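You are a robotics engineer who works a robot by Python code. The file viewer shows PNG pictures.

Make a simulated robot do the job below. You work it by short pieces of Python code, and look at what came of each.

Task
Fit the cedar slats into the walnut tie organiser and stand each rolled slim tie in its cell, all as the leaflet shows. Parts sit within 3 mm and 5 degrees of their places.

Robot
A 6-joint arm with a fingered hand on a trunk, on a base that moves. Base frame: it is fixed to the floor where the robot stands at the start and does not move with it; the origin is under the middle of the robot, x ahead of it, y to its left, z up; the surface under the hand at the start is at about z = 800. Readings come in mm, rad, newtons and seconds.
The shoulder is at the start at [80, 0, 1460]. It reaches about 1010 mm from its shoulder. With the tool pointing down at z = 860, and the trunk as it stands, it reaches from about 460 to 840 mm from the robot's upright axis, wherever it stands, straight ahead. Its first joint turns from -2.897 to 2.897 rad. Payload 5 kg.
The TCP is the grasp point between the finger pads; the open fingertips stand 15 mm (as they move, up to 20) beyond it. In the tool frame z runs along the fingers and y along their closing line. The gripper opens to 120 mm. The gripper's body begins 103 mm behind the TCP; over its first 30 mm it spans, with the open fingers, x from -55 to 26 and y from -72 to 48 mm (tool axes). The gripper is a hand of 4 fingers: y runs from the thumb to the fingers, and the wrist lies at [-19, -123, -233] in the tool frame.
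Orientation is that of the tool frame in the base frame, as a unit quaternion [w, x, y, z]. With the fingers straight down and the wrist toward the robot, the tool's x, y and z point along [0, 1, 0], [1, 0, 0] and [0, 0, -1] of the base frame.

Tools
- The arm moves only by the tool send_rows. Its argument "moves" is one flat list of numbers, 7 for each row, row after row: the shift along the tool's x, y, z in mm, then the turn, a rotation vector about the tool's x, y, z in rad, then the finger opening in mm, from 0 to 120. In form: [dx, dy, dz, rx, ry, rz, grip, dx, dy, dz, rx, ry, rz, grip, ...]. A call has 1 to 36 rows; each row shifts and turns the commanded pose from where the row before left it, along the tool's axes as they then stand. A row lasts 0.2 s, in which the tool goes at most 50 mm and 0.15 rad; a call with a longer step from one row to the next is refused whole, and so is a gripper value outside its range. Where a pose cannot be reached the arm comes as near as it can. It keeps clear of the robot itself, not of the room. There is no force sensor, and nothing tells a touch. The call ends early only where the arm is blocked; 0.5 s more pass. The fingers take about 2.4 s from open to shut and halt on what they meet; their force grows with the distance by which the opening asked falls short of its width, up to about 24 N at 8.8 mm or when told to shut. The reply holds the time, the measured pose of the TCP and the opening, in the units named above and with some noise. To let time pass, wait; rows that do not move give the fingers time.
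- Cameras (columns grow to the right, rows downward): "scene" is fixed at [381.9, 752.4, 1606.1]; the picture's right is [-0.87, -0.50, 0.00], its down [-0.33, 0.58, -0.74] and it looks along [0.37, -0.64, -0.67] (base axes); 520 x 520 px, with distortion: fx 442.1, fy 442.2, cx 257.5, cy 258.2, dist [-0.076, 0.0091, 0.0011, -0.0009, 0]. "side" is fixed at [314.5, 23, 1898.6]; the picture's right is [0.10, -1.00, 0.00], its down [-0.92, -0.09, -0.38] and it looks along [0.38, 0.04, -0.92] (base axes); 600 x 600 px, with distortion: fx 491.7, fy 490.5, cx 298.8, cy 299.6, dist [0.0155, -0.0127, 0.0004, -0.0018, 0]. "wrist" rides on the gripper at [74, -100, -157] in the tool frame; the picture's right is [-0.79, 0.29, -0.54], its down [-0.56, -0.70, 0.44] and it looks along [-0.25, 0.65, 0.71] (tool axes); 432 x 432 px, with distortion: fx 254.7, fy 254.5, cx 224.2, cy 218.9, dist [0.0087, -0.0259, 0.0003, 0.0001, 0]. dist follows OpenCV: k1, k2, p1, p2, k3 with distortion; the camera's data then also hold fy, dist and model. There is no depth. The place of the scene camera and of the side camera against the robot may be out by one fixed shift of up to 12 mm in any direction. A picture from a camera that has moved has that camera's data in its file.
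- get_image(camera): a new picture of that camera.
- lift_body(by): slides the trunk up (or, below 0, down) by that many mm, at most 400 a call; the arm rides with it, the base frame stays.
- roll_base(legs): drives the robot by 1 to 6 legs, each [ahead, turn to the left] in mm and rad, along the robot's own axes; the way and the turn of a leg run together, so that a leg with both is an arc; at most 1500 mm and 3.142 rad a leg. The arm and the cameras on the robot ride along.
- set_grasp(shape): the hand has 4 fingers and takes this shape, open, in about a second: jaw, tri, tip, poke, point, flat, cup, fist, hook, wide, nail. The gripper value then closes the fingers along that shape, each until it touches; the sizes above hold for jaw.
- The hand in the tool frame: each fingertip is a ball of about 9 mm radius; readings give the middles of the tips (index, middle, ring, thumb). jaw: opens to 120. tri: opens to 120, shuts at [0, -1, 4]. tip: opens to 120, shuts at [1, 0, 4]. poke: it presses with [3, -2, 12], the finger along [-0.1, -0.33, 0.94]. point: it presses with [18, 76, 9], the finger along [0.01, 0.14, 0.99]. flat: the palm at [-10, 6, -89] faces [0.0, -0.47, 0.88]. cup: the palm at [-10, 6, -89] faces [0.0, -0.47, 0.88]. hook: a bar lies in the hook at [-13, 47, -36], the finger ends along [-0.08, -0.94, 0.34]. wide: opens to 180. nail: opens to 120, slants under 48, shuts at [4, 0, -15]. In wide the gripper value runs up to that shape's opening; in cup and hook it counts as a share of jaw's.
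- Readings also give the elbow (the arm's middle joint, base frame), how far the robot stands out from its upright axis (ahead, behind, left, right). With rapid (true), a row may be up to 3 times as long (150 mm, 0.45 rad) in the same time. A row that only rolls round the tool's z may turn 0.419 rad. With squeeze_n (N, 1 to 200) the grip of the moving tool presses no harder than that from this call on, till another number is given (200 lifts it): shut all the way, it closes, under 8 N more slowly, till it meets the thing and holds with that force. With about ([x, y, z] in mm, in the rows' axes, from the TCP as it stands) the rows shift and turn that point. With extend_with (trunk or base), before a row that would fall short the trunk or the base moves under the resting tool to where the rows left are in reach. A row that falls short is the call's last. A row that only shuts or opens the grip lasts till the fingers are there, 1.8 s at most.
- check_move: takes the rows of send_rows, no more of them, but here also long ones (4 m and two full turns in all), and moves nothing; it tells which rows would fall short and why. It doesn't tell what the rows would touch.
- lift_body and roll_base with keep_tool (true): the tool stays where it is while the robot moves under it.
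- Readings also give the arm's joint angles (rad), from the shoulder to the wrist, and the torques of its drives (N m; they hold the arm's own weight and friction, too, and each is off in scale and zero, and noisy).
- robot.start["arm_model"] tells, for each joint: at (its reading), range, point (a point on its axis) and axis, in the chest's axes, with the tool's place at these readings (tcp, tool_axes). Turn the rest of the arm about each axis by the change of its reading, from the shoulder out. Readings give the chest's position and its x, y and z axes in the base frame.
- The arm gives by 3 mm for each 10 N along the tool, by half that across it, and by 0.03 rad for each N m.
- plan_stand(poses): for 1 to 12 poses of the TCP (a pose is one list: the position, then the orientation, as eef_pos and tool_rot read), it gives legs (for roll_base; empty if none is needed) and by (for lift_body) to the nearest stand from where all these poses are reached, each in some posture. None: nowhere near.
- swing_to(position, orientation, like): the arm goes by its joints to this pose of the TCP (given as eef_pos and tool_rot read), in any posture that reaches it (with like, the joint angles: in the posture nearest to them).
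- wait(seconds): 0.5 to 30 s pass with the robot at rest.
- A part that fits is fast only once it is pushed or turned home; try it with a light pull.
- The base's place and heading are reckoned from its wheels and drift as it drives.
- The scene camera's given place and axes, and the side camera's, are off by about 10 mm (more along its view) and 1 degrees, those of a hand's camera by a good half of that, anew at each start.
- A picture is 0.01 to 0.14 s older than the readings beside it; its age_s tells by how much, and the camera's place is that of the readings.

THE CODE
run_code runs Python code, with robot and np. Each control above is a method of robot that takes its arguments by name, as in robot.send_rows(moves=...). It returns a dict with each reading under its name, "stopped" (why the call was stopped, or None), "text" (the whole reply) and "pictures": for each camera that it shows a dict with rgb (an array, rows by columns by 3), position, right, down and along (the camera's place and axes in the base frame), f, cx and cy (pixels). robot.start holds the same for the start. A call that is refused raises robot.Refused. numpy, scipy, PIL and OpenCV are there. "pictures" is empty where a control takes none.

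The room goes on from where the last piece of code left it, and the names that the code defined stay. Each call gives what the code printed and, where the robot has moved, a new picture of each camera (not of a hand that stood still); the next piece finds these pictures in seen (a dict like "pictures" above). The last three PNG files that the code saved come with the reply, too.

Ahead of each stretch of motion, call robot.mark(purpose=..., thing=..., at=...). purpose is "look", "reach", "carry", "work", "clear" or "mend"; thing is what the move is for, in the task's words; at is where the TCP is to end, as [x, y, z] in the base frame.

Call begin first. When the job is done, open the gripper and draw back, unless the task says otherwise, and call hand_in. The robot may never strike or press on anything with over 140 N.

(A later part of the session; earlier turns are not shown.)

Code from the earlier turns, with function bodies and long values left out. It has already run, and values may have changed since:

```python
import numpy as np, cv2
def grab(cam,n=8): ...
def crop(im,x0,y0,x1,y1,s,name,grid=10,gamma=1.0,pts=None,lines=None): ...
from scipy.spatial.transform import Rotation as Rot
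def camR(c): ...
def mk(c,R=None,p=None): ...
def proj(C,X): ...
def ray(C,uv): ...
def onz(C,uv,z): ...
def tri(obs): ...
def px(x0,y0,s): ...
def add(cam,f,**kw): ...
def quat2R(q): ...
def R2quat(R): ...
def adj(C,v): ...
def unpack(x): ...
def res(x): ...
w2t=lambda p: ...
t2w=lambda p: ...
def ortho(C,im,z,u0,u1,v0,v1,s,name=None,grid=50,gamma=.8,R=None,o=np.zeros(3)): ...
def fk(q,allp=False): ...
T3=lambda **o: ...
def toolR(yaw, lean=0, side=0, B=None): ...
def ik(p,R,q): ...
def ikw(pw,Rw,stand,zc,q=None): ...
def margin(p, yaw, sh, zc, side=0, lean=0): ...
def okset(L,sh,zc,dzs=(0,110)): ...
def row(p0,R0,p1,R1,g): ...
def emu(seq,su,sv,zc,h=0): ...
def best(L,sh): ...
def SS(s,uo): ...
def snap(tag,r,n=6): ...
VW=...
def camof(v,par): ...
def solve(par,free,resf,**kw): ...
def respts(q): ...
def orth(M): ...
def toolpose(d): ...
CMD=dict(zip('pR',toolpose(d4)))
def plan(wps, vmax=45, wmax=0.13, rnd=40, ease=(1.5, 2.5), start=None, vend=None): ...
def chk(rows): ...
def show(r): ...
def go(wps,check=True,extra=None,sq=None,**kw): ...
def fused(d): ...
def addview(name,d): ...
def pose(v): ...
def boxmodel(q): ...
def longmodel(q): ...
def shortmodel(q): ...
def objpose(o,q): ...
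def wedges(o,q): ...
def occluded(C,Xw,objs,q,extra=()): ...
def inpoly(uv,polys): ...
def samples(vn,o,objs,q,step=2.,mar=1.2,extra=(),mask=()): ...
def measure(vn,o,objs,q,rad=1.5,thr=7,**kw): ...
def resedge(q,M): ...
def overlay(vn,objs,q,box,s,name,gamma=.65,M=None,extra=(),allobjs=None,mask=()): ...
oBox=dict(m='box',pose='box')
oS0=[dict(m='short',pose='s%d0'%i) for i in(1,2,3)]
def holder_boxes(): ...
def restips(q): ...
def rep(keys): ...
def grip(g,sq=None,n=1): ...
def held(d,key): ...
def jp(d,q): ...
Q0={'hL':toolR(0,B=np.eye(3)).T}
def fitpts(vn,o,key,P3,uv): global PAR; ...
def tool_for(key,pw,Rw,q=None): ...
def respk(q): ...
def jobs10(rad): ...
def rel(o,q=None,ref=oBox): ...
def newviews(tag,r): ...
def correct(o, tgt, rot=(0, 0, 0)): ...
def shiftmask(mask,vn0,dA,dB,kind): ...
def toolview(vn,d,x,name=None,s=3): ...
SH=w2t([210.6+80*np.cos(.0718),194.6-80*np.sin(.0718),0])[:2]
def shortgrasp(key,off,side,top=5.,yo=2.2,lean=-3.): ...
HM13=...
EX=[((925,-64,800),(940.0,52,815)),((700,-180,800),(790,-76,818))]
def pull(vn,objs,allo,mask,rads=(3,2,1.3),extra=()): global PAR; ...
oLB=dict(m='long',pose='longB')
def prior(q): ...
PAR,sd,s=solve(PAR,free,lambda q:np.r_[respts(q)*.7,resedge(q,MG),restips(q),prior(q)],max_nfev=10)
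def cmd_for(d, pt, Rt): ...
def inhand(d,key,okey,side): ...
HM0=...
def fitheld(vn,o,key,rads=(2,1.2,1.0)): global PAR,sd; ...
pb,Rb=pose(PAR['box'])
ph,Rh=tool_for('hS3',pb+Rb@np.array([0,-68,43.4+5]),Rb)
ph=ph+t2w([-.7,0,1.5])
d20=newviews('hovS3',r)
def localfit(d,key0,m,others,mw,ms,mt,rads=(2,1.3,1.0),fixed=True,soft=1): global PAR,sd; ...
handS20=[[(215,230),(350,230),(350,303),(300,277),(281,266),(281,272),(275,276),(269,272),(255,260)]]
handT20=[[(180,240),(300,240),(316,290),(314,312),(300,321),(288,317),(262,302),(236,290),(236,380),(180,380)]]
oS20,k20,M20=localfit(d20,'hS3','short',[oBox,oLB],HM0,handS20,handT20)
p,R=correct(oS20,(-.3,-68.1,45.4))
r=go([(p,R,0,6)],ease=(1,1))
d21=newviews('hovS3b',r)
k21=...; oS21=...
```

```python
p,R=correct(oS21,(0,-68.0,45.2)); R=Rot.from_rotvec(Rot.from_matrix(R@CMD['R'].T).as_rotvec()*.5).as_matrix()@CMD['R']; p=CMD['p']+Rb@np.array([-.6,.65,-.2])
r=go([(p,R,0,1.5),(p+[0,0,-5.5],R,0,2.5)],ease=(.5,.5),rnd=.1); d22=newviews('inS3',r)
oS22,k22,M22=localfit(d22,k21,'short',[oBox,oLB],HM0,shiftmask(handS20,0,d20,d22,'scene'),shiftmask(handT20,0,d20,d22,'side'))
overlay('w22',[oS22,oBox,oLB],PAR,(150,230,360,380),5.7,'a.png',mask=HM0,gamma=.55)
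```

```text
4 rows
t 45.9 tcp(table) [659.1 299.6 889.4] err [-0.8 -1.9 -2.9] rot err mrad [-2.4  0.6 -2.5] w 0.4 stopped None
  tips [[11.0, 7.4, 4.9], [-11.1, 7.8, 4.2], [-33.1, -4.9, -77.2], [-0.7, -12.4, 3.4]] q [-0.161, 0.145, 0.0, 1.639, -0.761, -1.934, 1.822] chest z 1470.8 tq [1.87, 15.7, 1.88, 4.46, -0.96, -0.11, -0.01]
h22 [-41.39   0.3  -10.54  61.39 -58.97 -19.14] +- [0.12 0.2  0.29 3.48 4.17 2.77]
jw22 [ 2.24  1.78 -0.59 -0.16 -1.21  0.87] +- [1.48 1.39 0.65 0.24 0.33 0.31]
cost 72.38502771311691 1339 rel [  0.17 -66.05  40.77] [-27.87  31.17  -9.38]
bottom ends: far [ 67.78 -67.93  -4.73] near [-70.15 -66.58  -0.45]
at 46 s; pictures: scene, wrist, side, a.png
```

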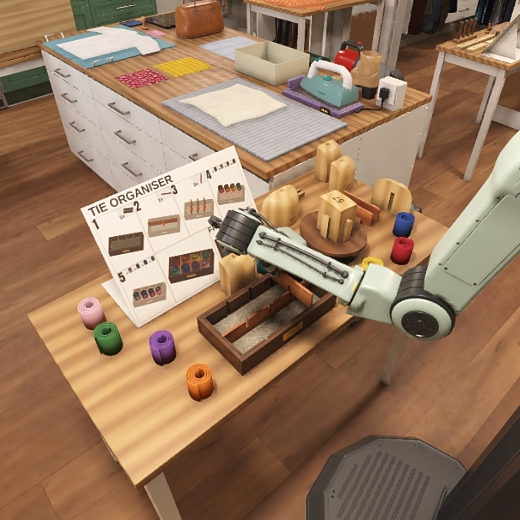

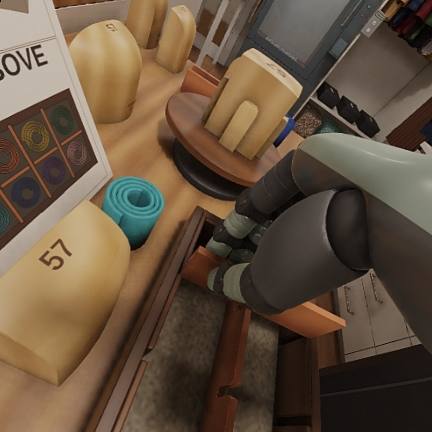

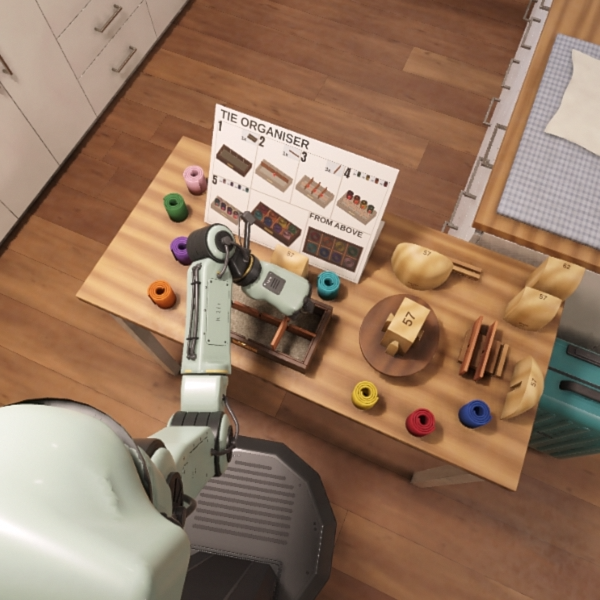

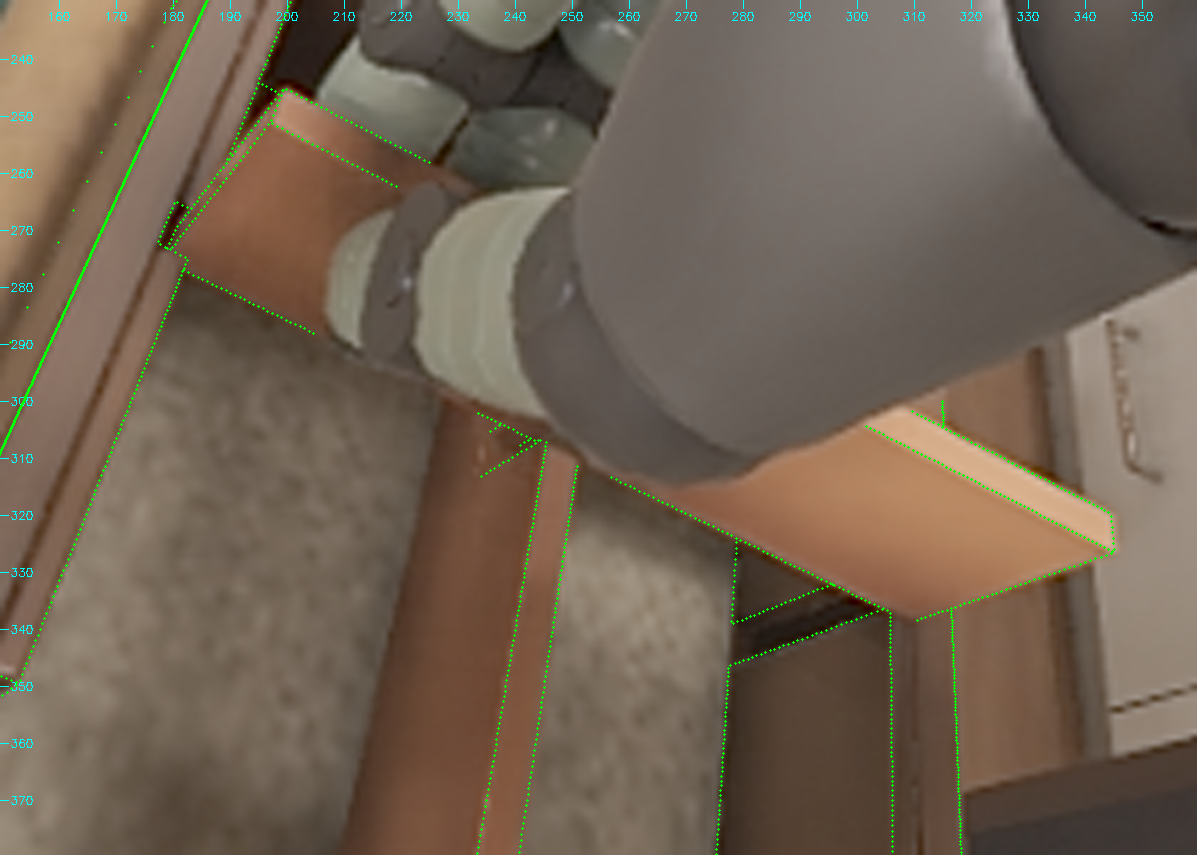

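```python
robot.mark(purpose='mend',thing='short cedar slat',at=[float(a) for a in CMD['p']+[0,0,-1]])
ps,Rs=objpose(oS22,PAR); piv=ps+Rs@[69,0,-43.4]
def about(p,R,piv,rv): 
    dR=Rot.from_rotvec(Rb@np.array(rv,float)).as_matrix(); return piv+dR@(p-piv),dR@R
p1,R1=about(CMD['p'],CMD['R'],piv,[0,0,.010]); p1=p1+Rb@[.6,-1.3,0]
p2,R2=about(p1,R1,piv+Rb@[0,0,4.7],[0,-.030,0])
r=go([(p1,R1,0,1.),(p2,R2,0,.6)],ease=(.5,.5),rnd=.05); d23=newviews('inS3b',r)
oS23,k23,M23=localfit(d23,k22,'short',[oBox,oLB],HM0,shiftmask(handS20,0,d20,d23,'scene'),shiftmask(handT20,0,d20,d23,'side'),rads=(2.5,2,1.3,1))
overlay('w23',[oS23,oBox,oLB],PAR,(150,230,360,380),5.7,'a.png',mask=HM0,gamma=.55)
```

```text
5 rows
t 47.1 tcp(table) [657.8 297.8 889.5] err [-1.6 -2.2 -2.1] rot err mrad [1.1 1.5 2.9] w 0.1 stopped None
  tips [[11.0, 7.4, 4.9], [-11.1, 7.8, 4.2], [-33.1, -4.9, -77.2], [-0.7, -12.4, 3.4]] q [-0.162, 0.119, 0.0, 1.669, -0.764, -1.904, 1.831] chest z 1470.8 tq [1.25, 13.46, 1.5, 4.92, -1.4, -0.3, 0.02]
h23 [ -40.25   -0.08  -12.21   80.31 -112.45    4.07] +- [0.13 0.21 0.32 3.42 4.79 3.21]
jw23 [ 1.67  1.63 -0.5  -0.24 -0.37  0.6 ] +- [1.41 1.38 0.69 0.24 0.31 0.3 ]
cost 58.27450804037302 751 rel [ -0.4  -67.87  40.52] [ -2.73  52.71 -18.13]
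bottom ends: far [ 66.2  -69.22  -6.45] near [-71.58 -66.71   0.82]
at 47 s; pictures: scene, wrist, side, a.png
```

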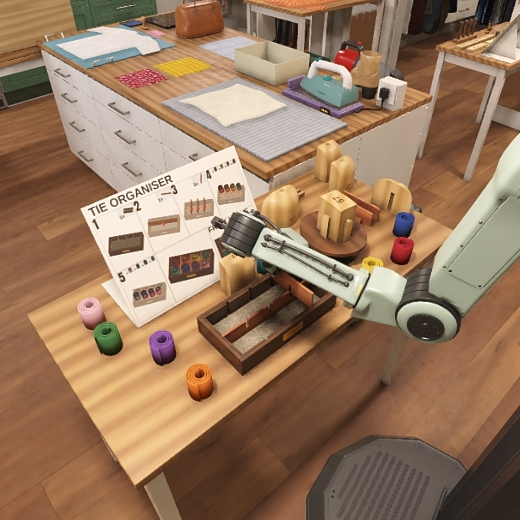

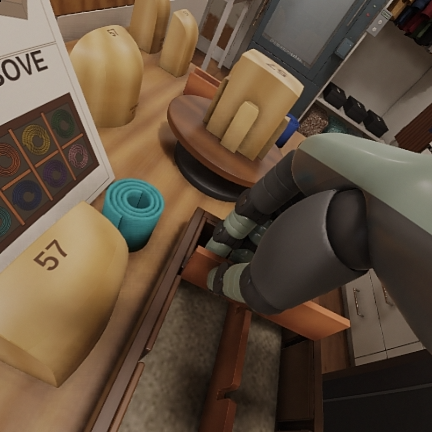

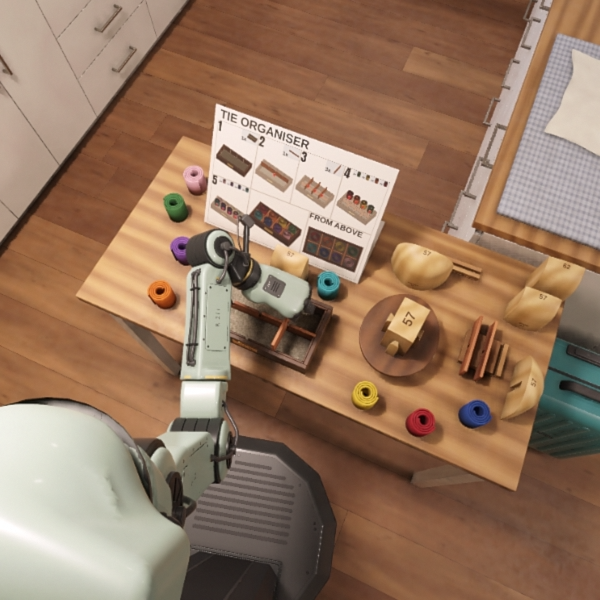

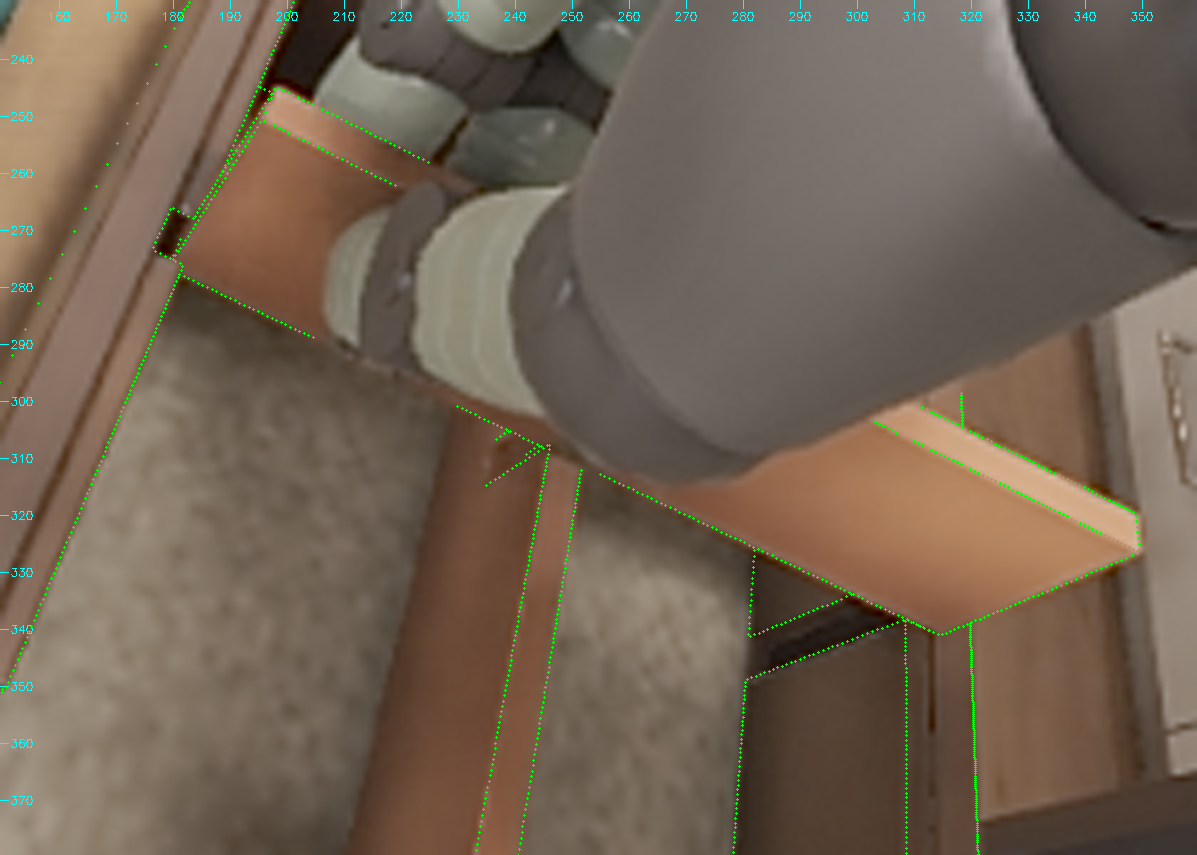

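```python
p=CMD['p']+[0,0,3.8]; robot.mark(purpose='mend',thing='short cedar slat',at=[float(a) for a in p])
r=go([(p,CMD['R'],0,4),(p+Rb@[2.0,0,0],CMD['R'],0,2)],ease=(.5,.5),rnd=.8); d24=newviews('inS3c',r)
oS24,k24,M24=localfit(d24,k23,'short',[oBox,oLB],HM0,shiftmask(handS20,0,d20,d24,'scene'),shiftmask(handT20,0,d20,d24,'side'),rads=(3,2.5,2,1.3,1))
overlay('w24',[oS24,oBox,oLB],PAR,(150,230,360,380),5.7,'a.png',mask=HM0,gamma=.55)
```

```text
3 rows
t 47.9 tcp(table) [657.7 297.  894. ] err [-3.6 -2.9 -1.4] rot err mrad [1.1 1.5 2.9] w 0.1 stopped None
  tips [[11.0, 7.4, 4.9], [-11.1, 7.8, 4.2], [-33.1, -4.9, -77.2], [-0.7, -12.4, 3.4]] q [-0.161, 0.124, 0.0, 1.67, -0.766, -1.911, 1.824] chest z 1470.8 tq [1.71, 15.64, 1.75, 4.45, -1.48, 0.27, 0.24]
h24 [-41.25   0.13 -10.29  78.78 -65.64  -2.6 ] +- [0.13 0.21 0.33 3.4  4.88 3.15]
jw24 [ 1.77  0.14 -0.76  0.45 -0.47  0.2 ] +- [1.4  1.09 0.65 0.2  0.31 0.26]
cost 65.98954058622971 1281 rel [  0.21 -68.15  41.71] [ -5.03   6.14 -10.67]
bottom ends: far [ 68.94 -69.11  -2.11] near [-69.05 -67.63  -1.27]
at 48 s; pictures: scene, wrist, side, a.png
```

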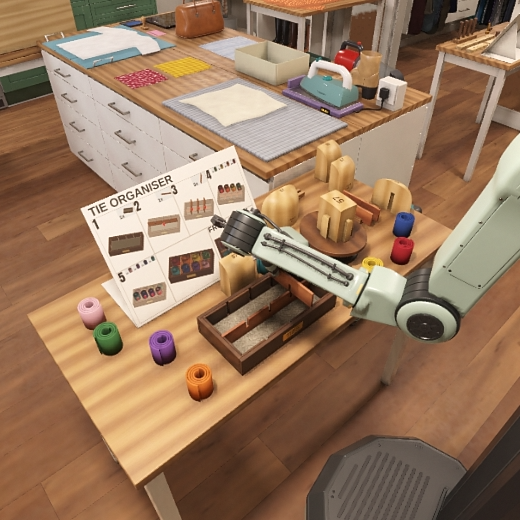

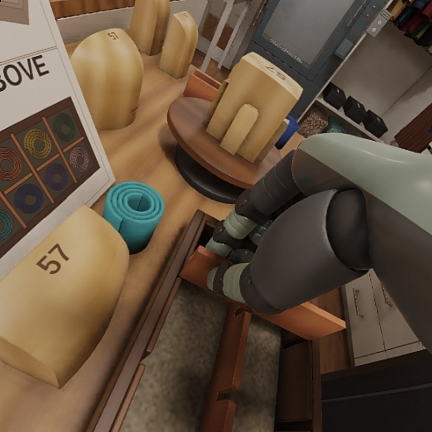

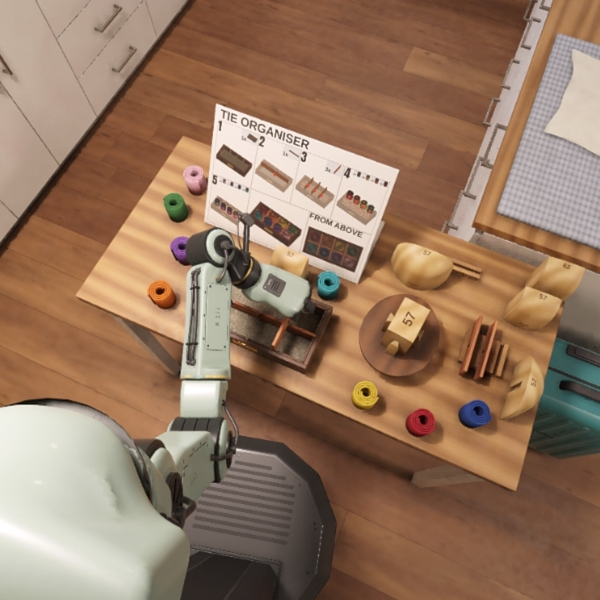

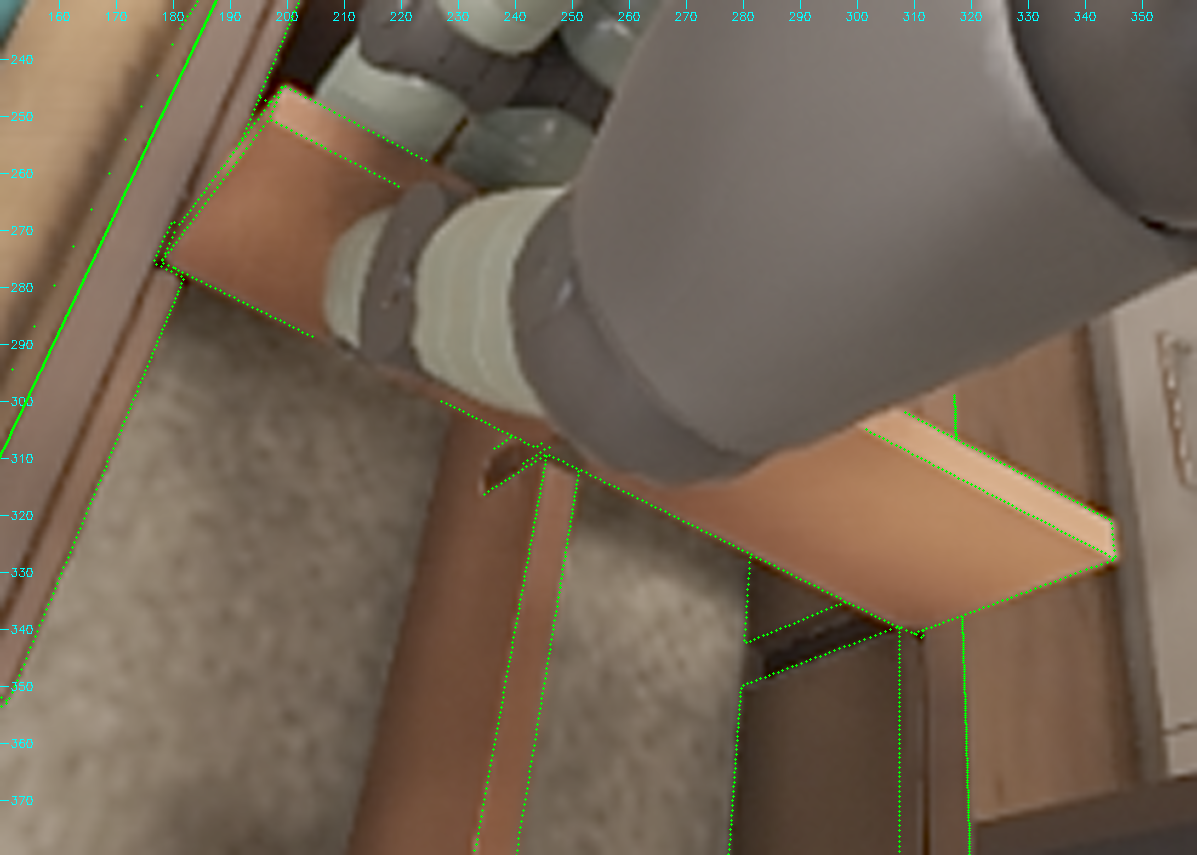

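```python
p=CMD['p']+Rb@[-.2,-.2,-9]; robot.mark(purpose='carry',thing='short cedar slat',at=[float(a) for a in CMD['p']+[0,0,-41]])
r=go([(p,CMD['R'],0,4)],ease=(.5,.5)); d25=newviews('inS3d',r)
oS25,k25,M25=localfit(d25,k24,'short',[oBox,oLB],HM0,shiftmask(handS20,0,d20,d25,'scene'),shiftmask(handT20,0,d20,d25,'side'),rads=(3,2.5,2,1.3,1))
overlay('w25',[oS25,oBox,oLB],PAR,(150,230,360,380),5.7,'a.png',mask=HM0,gamma=.55)
```

```text
3 rows
t 48.8 tcp(table) [659.1 297.  884.1] err [-2.  -2.8 -2.3] rot err mrad [1.1 1.5 2.9] w 0.1 stopped None
  tips [[11.0, 7.4, 4.9], [-11.1, 7.8, 4.2], [-33.1, -4.9, -77.2], [-0.7, -12.4, 3.4]] q [-0.161, 0.122, 0.0, 1.648, -0.761, -1.892, 1.841] chest z 1470.8 tq [1.23, 15.43, 1.12, 5.26, -1.56, 0.28, 0.21]
h25 [-40.89  -0.19 -11.02  80.54 -59.18  -8.49] +- [0.14 0.21 0.32 3.72 4.38 3.07]
jw25 [ 0.03  0.78  0.95 -0.28 -0.11  0.71] +- [1.04 1.15 0.7  0.2  0.24 0.25]
cost 74.23706378126175 821 rel [  0.54 -68.27  33.81] [-6.5  -0.81 -1.92]
bottom ends: far [ 69.58 -68.69  -9.53] near [-68.42 -68.42  -9.65]
at 49 s; pictures: scene, wrist, side, a.png
```

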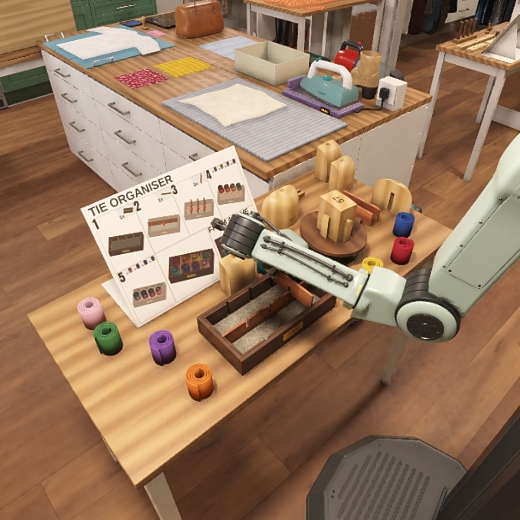

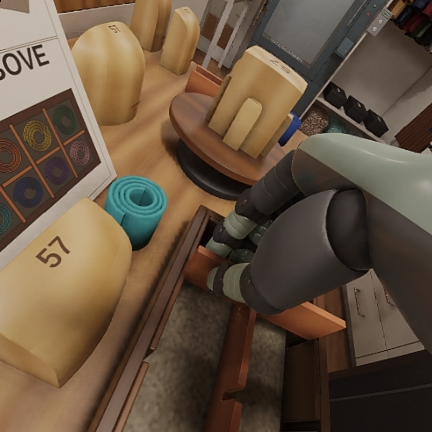

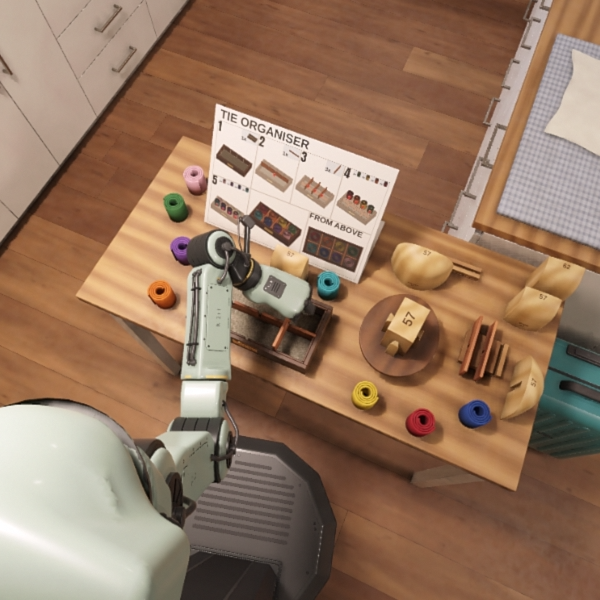

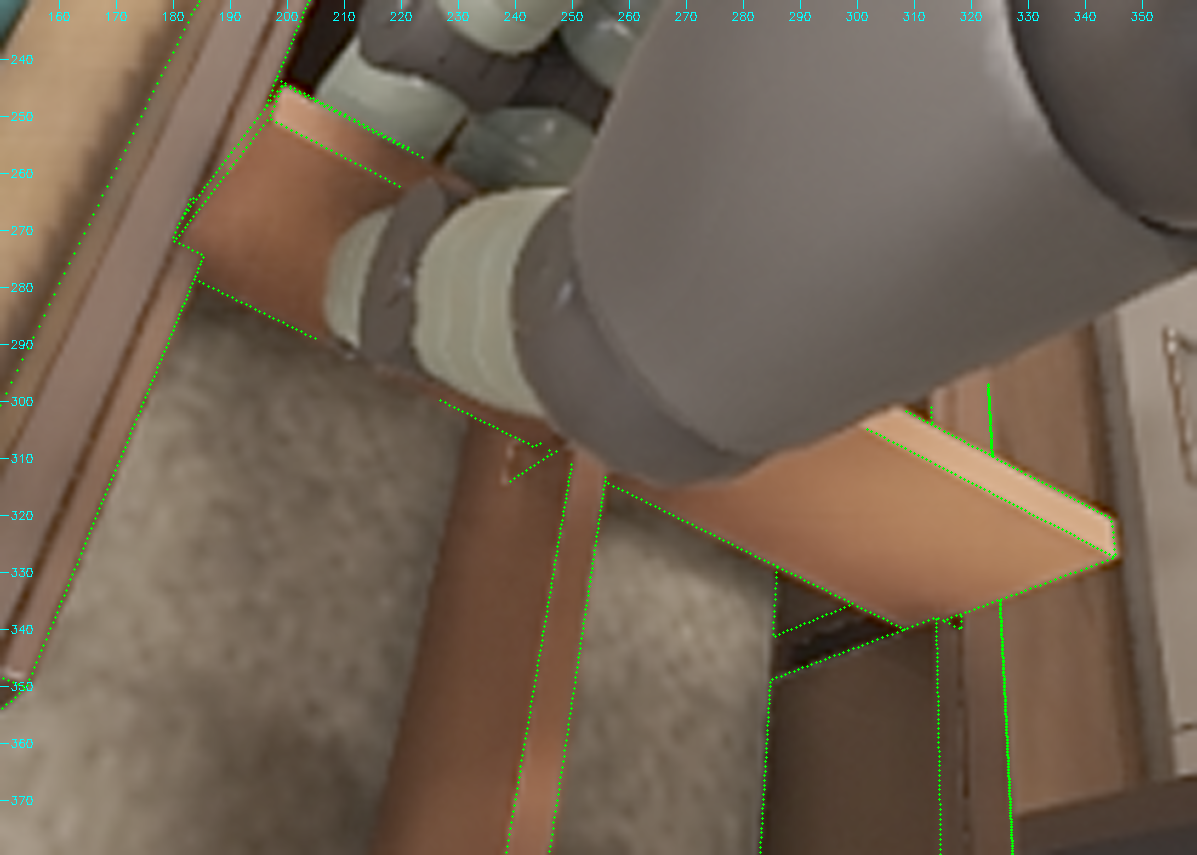

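```python
p=CMD['p']+Rb@[-1.0,0,-6]
r=go([(p,CMD['R'],0,4),(p+[0,0,-11],CMD['R'],0,4)],ease=(.5,.5),rnd=1); d26=newviews('inS3e',r)
oS26,k26,M26=localfit(d26,k25,'short',[oBox,oLB],HM0,shiftmask(handS20,0,d20,d26,'scene'),shiftmask(handT20,0,d20,d26,'side'),rads=(3,2.5,2,1.3,1))
overlay('w26',[oS26,oBox,oLB],PAR,(150,230,360,380),5.7,'a.png',mask=HM0,gamma=.55)
```

```text
5 rows
t 50.1 tcp(table) [658.3 297.3 867.1] err [-1.8 -2.4 -2.3] rot err mrad [1.1 1.5 2.9] w 0.1 stopped None
  tips [[11.0, 7.4, 4.9], [-11.1, 7.8, 4.2], [-33.1, -4.9, -77.2], [-0.7, -12.4, 3.4]] q [-0.162, 0.117, 0.0, 1.604, -0.75, -1.859, 1.876] chest z 1470.8 tq [1.73, 14.46, 0.9, 5.17, -1.46, 0.04, 0.08]
h26 [-41.18  -0.14 -11.13  81.74 -60.9   -9.49] +- [0.15 0.23 0.35 3.79 4.95 3.38]
jw26 [ 1.6   0.9  -0.76 -0.01 -0.76  0.66] +- [1.4  1.19 0.64 0.19 0.27 0.26]
cost 50.71591424501824 744 rel [ -0.69 -68.27  16.99] [-3.81  3.04 -3.41]
bottom ends: far [ 68.18 -68.67 -26.62] near [-69.82 -68.2  -26.2 ]
at 50 s; pictures: scene, wrist, side, a.png
```

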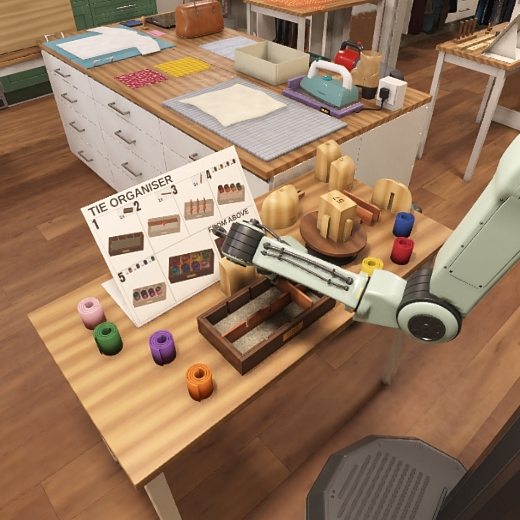

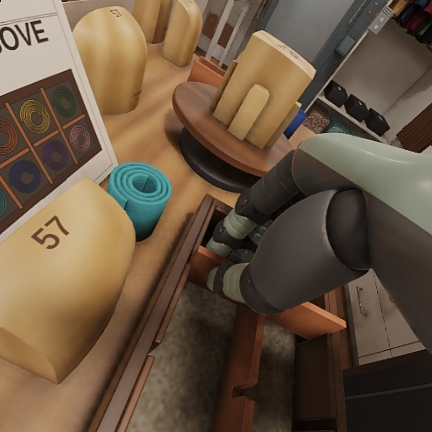

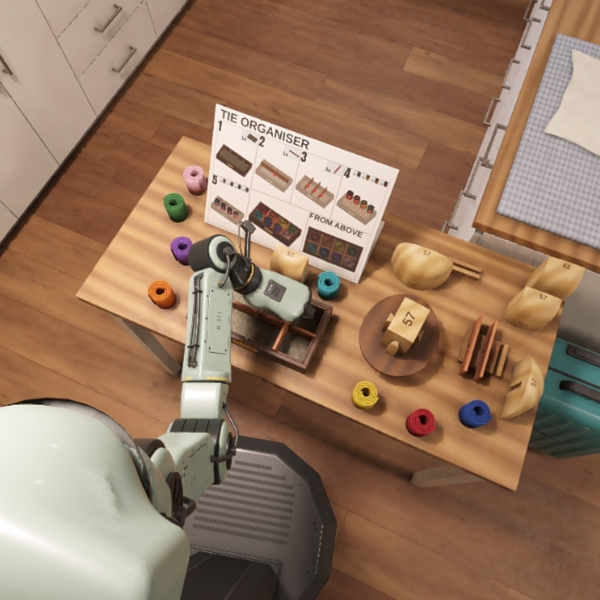

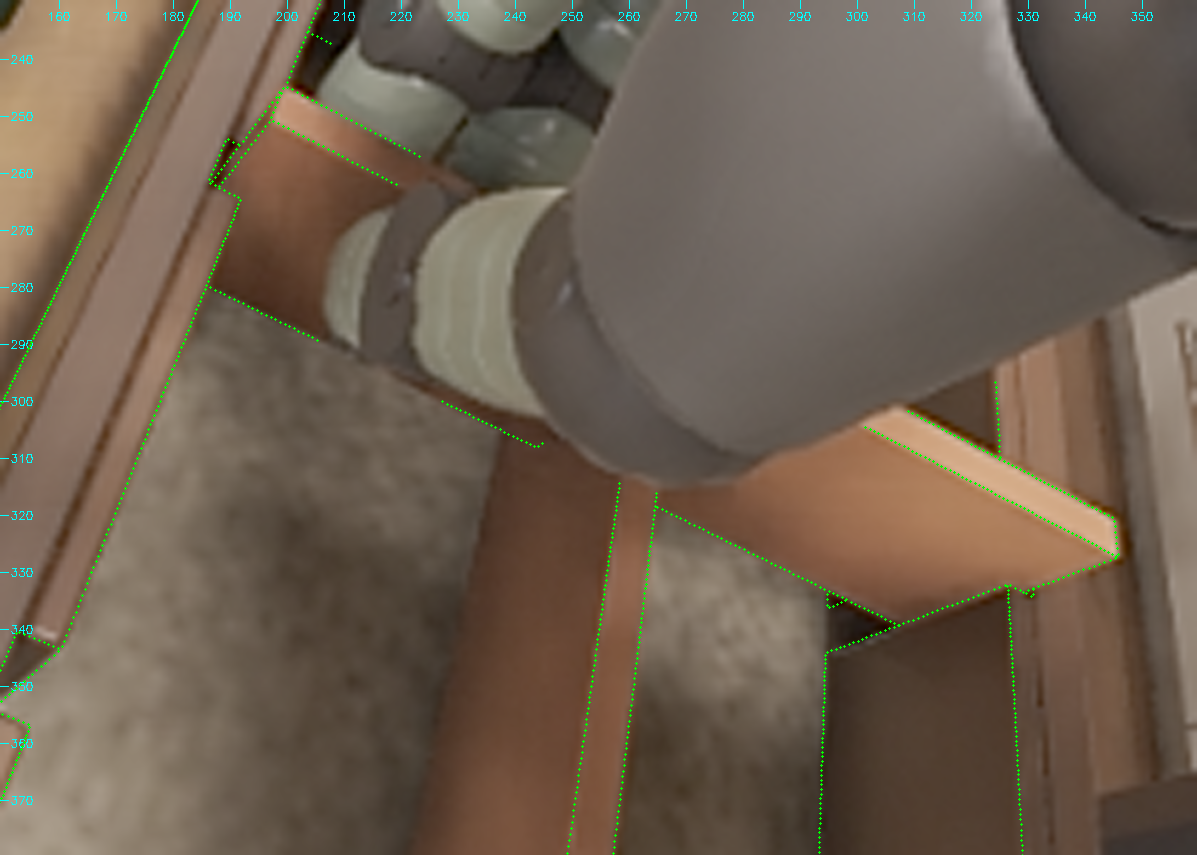

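```python
r=go([(CMD['p']+[0,0,-15.8],CMD['R'],0,6)],ease=(.5,1))
robot.mark(purpose='clear',thing='short cedar slat',at=[float(a) for a in CMD['p']+[0,0,60]])
r=grip(13); d27=newviews('relS3',r)
for nm,dv in (('A',-68),('B',0),('C',68)):
    PAR['sB'+nm]=np.r_[w2t(pb+Rb@[-.6,dv,.3]),0,0,PAR['box'][5]]
oSA,oSB,oSC=[dict(m='short',pose='sB'+k) for k in 'ABC']
pull('w27',[oBox,oLB],[oBox,oLB,oSA],HM13,rads=(2,1.3))
overlay('w27',[oSA,oBox,oLB],PAR,(150,200,380,380),5.2,'a.png',mask=HM13,gamma=.55)
for zc in (1470,1500,1520,1540):
  for side in (12,15,18):
    print(zc,side,[tuple(np.round(margin(p,-90,SH,zc,side,ln),2)[:2].tolist()) for p,ln in [((780,-132,846),-3),((780,-98,846),-3),((651,367,903),-5),((651,435,903),-5),((680,400,940),-5),((750,125,1020),-5)]])
```

```text
4 rows
t 51.3 tcp(table) [658.3 296.8 852.1] err [-1.8 -2.9 -1.5] rot err mrad [1.1 1.5 2.9] w 0.1 stopped None
  tips [[11.0, 7.4, 4.9], [-11.1, 7.8, 4.2], [-33.1, -4.9, -77.2], [-0.7, -12.4, 3.4]] q [-0.162, 0.117, 0.0, 1.559, -0.742, -1.824, 1.909] chest z 1470.8 tq [1.77, 16.5, 1.08, 4.88, -1.63, 0.19, 0.1]
t 52.8 tcp(table) [658.3 296.8 852.3] err [-1.8 -2.9 -1.3] rot err mrad [1.1 1.5 2.9] w 15.6 stopped None
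  tips [[11.6, 15.0, 5.5], [-10.5, 15.8, 4.6], [-33.0, -7.2, -67.1], [-0.3, -17.2, 3.0]] q [-0.162, 0.117, 0.0, 1.559, -0.742, -1.824, 1.909] chest z 1470.8 tq [0.6, 15.93, 1.15, 4.81, -1.53, -0.02, -0.02]
w27 [ 2.75  2.12 -0.42  0.14 -0.59  0.31] 52.94978334029163 659
1470 12 [(51.58, 1.07), (63.96, 1.01), (183.45, 0.12), (151.47, 0.06), (171.07, 0.05), (223.63, 0.29)]
1470 15 [(57.48, 1.11), (69.98, 1.05), (188.65, 0.15), (156.43, 0.09), (177.03, 0.08), (232.18, 0.33)]
1470 18 [(62.69, 1.15), (75.29, 1.1), (193.13, 0.18), (160.71, 0.12), (182.31, 0.11), (240.1, 0.38)]
1500 12 [(33.62, 1.15), (45.68, 1.09), (164.1, 0.18), (133.13, 0.13), (154.0, 0.11), (209.35, 0.35)]
1500 15 [(39.2, 1.19), (51.37, 1.13), (168.93, 0.21), (137.75, 0.15), (159.58, 0.14), (217.45, 0.39)]
1500 18 [(44.08, 1.24), (56.35, 1.18), (173.03, 0.24), (141.68, 0.18), (164.48, 0.17), (224.89, 0.44)]
1520 12 [(21.2, 1.22), (33.05, 1.15), (150.71, 0.23), (120.4, 0.17), (142.05, 0.16), (199.11, 0.39)]
1520 15 [(26.58, 1.26), (38.53, 1.19), (155.31, 0.25), (124.81, 0.2), (147.4, 0.18), (206.92, 0.44)]
1520 18 [(31.25, 1.3), (43.29, 1.23), (159.16, 0.28), (128.51, 0.22), (152.05, 0.21), (214.05, 0.48)]
1540 12 [(8.45, 1.29), (20.09, 1.21), (136.96, 0.27), (107.3, 0.22), (129.69, 0.2), (188.35, 0.44)]
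1540 15 [(13.63, 1.32), (25.37, 1.25), (141.33, 0.3), (111.5, 0.24), (134.81, 0.23), (195.87, 0.48)]
1540 18 [(18.1, 1.36), (29.92, 1.29), (144.94, 0.33), (114.98, 0.27), (139.22, 0.25), (202.69, 0.52)]
at 53 s; pictures: scene, wrist, side, a.png
```

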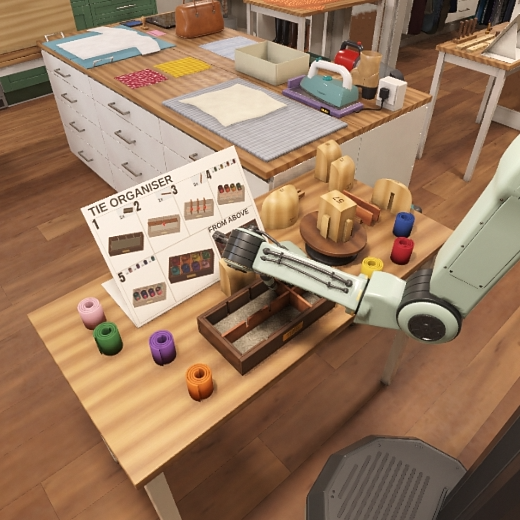

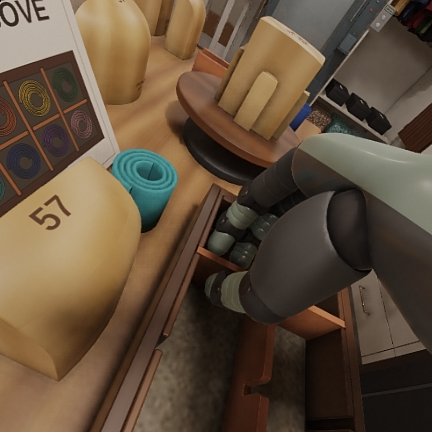

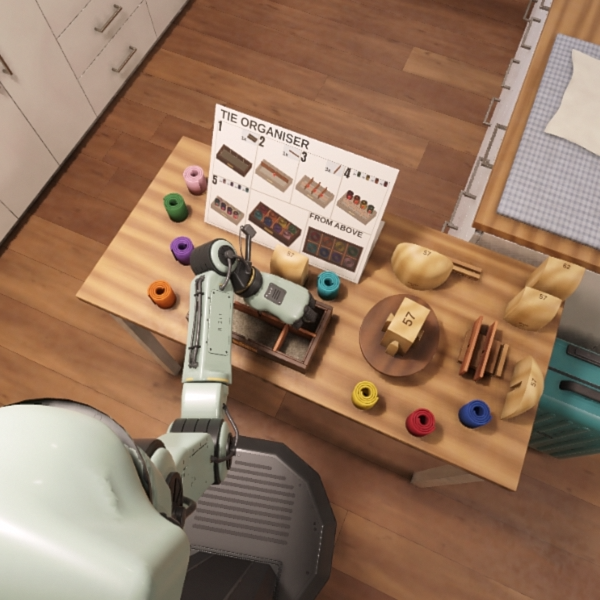

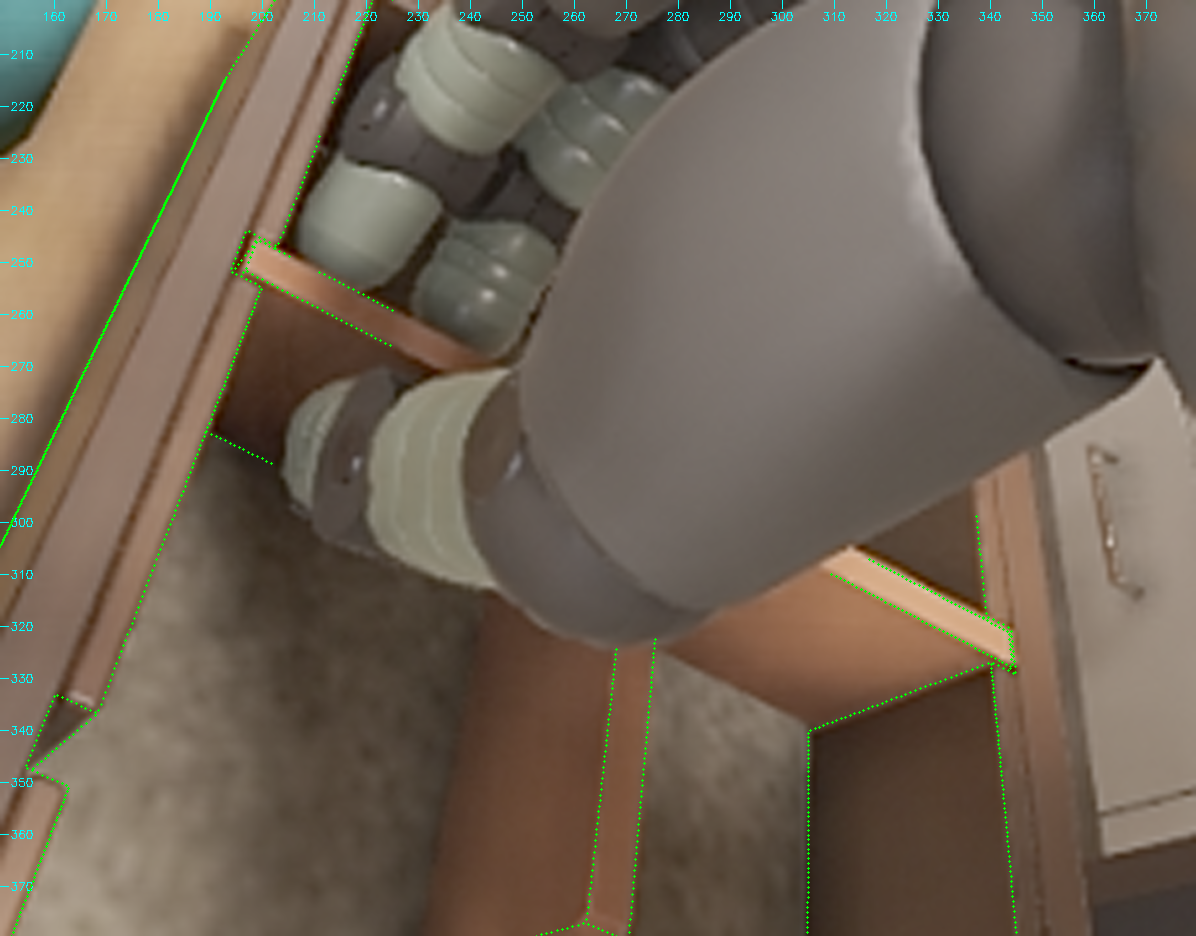

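```python
r=robot.lift_body(by=40); CMD['p']=CMD['p']+[0,0,40]; show(r)
OFFr=t2w([1.2,-2.6,-1.9]); dRr=Rot.from_rotvec(t2w([.001,.002,.005])).as_matrix()
gp,Rg=shortgrasp('s20',32,13,top=5.5,yo=3.0,lean=-3.5); p=gp-OFFr; R=dRr.T@Rg
robot.mark(purpose='reach',thing='short cedar slat',at=[float(a) for a in gp])
r=go([(t2w([690,255,965]),R,13),(t2w([755,135,1000]),R,13),(t2w([775,-60,1000]),R,13),(p+[0,0,75],R,13),(p+[0,0,22],R,13,28),(p,R,13,12)],rnd=[35,50,45,30,5],ease=(1.5,1.5)); d28=newviews('atS2',r)
M28=pull('w28',oS0[:2],oS0[:2],HM13,extra=EX); pj,Rj=jp(d28,PAR); print(w2t(pj-gp))
overlay('w28',oS0[:2],PAR,(110,180,380,420),4.4,'a.png',extra=EX,mask=HM13)
```

```text
t 53.9 tcp(table) [658.4 296.8 891.1] err [-1.7 -2.9 -2.5] rot err mrad [1.1 1.5 2.9] w 15.5 stopped None
  tips [[11.6, 15.0, 5.5], [-10.5, 15.8, 4.6], [-32.4, -8.1, -65.3], [-0.3, -17.2, 3.0]] q [-0.162, 0.117, 0.0, 1.559, -0.742, -1.824, 1.909] chest z 1509.9 tq [1.49, 16.26, 1.34, 4.99, -1.57, -0.04, 0.13]
18 rows
t 57.8 tcp(table) [ 776.  -129.5  845.3] err [-0.9  0.3 -1.7] rot err mrad [-1.  -0.5  1.8] w 15.5 stopped None
  tips [[11.6, 15.0, 5.5], [-12.6, 16.1, 4.4], [-32.4, -8.1, -65.3], [-0.3, -17.2, 3.0]] q [0.744, 0.508, 0.0, 0.84, -0.665, -0.899, 1.447] chest z 1509.8 tq [1.18, 25.05, 1.08, 6.38, -1.14, 1.09, 0.12]
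w28 [31.3  -5.47 -9.67 -0.52 -7.38  2.28] 62.31317549412449 364
[-1.64  0.53 -0.09]
at 58 s; pictures: scene, wrist, side, a.png
```

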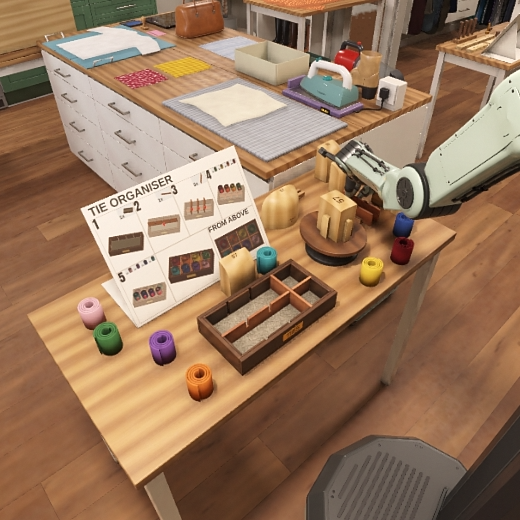

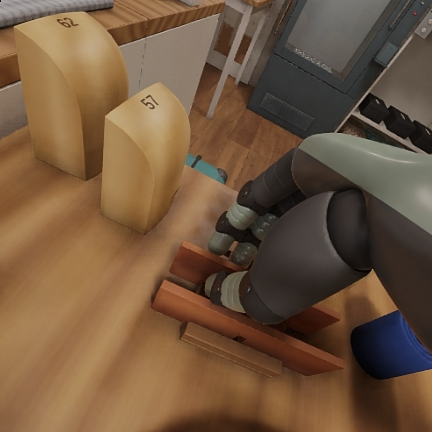

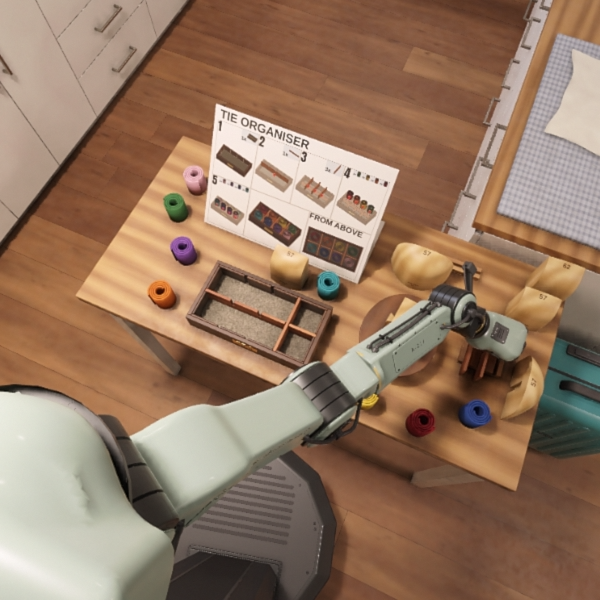

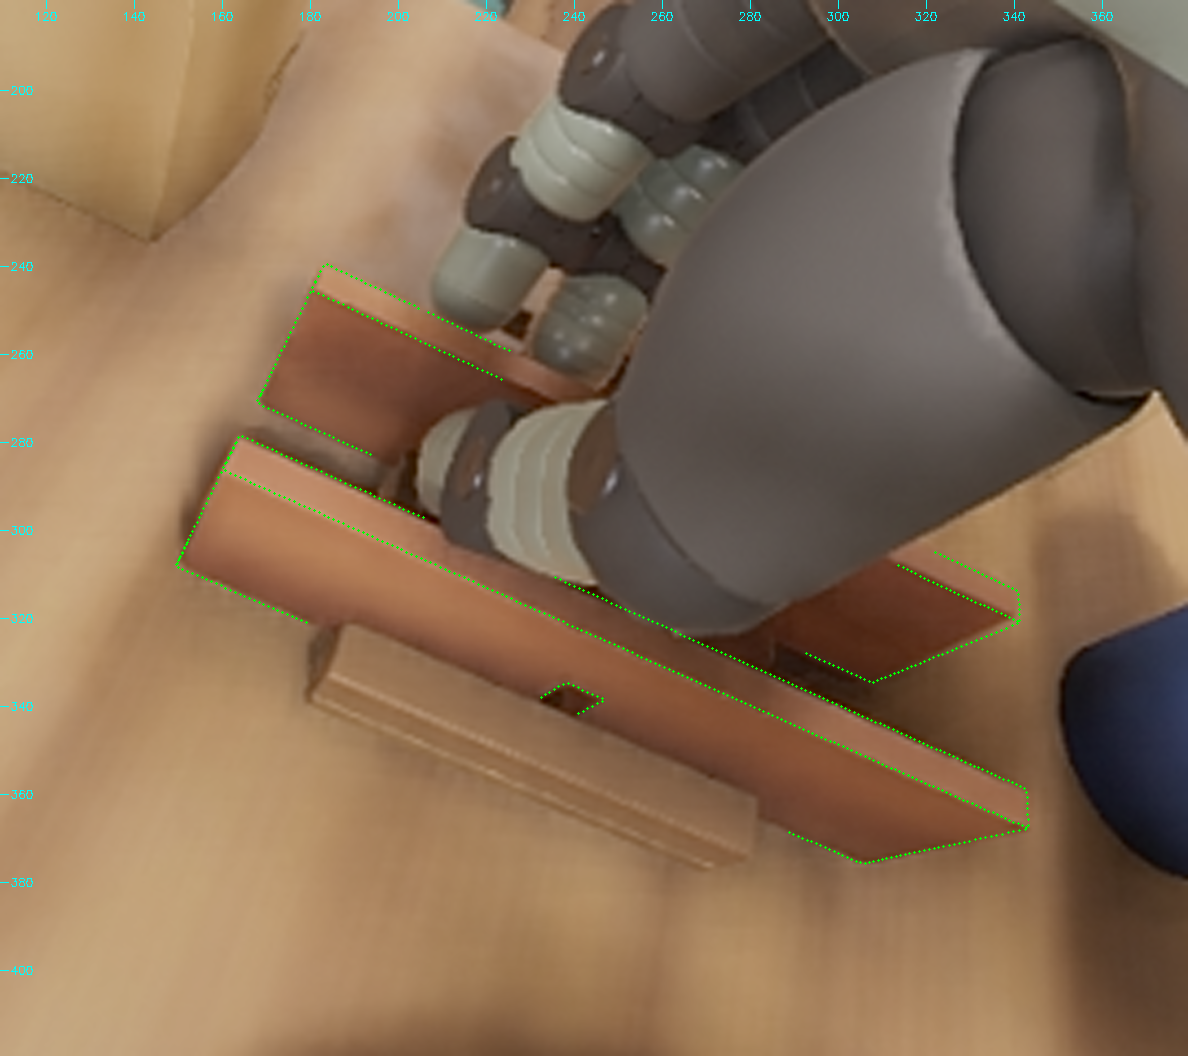

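```python
PAR['jw28']*=0
r=grip(0,sq=15)
robot.mark(purpose='carry',thing='short cedar slat',at=[float(a) for a in t2w([649,365,851])])
p=CMD['p'].copy()
r=go([(p+[0,0,20],CMD['R'],0,12),(p+[0,0,100],CMD['R'],0)],rnd=5); d29=newviews('liftS2',r)
inhand(d28,'hS2','s20',13); print(PAR['hS2']); PAR['hS2'][1]=0; PAR['hS2'][3:]=[.085,-.015,-.015]
oS29=dict(m='short',pose=held(d29,'hS2'))
Ml=fitheld('w29',oS29,'hS2',rads=(4,3,2,1.2,1))
overlay('w29',[oS29,oS0[0]],PAR,(110,200,370,432),4.6,'a.png',mask=HM0,M=Ml,extra=EX)
```

```text
t 58.9 tcp(table) [ 775.7 -129.3  844.9] err [-1.2  0.6 -2.1] rot err mrad [ 0.7 -0.1  3.9] w 4.7 stopped None
  tips [[10.2, 8.3, 3.6], [-10.9, 8.9, 4.4], [-33.0, -7.7, -68.1], [0.1, -12.0, 3.0]] q [0.744, 0.508, 0.0, 0.84, -0.665, -0.901, 1.447] chest z 1509.8 tq [1.65, 25.76, 1.67, 5.34, -1.28, 1.15, 0.26]
6 rows
t 60.6 tcp(table) [ 774.4 -132.2  942. ] err [-2.5 -2.4 -5. ] rot err mrad [ 1.5 -2.2  0.1] w 4.0 stopped None
  tips [[11.3, 8.4, 4.5], [-11.8, 9.4, 3.9], [-33.4, -5.2, -78.5], [-0.3, -11.3, 3.0]] q [0.749, 0.456, 0.0, 1.218, -0.552, -1.166, 1.227] chest z 1509.8 tq [0.57, 24.89, 2.17, 6.7, -1.34, 1.38, 0.08]
[-28.49  -0.43 -11.49   0.06  -0.     0.01]
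hS2 [-28.88  -0.42 -11.7   83.27   2.8  -10.02] +- [0.18 0.32 0.5  4.34 6.88 4.69]
5.631383968399851 161
at 61 s; pictures: scene, wrist, side, a.png
```

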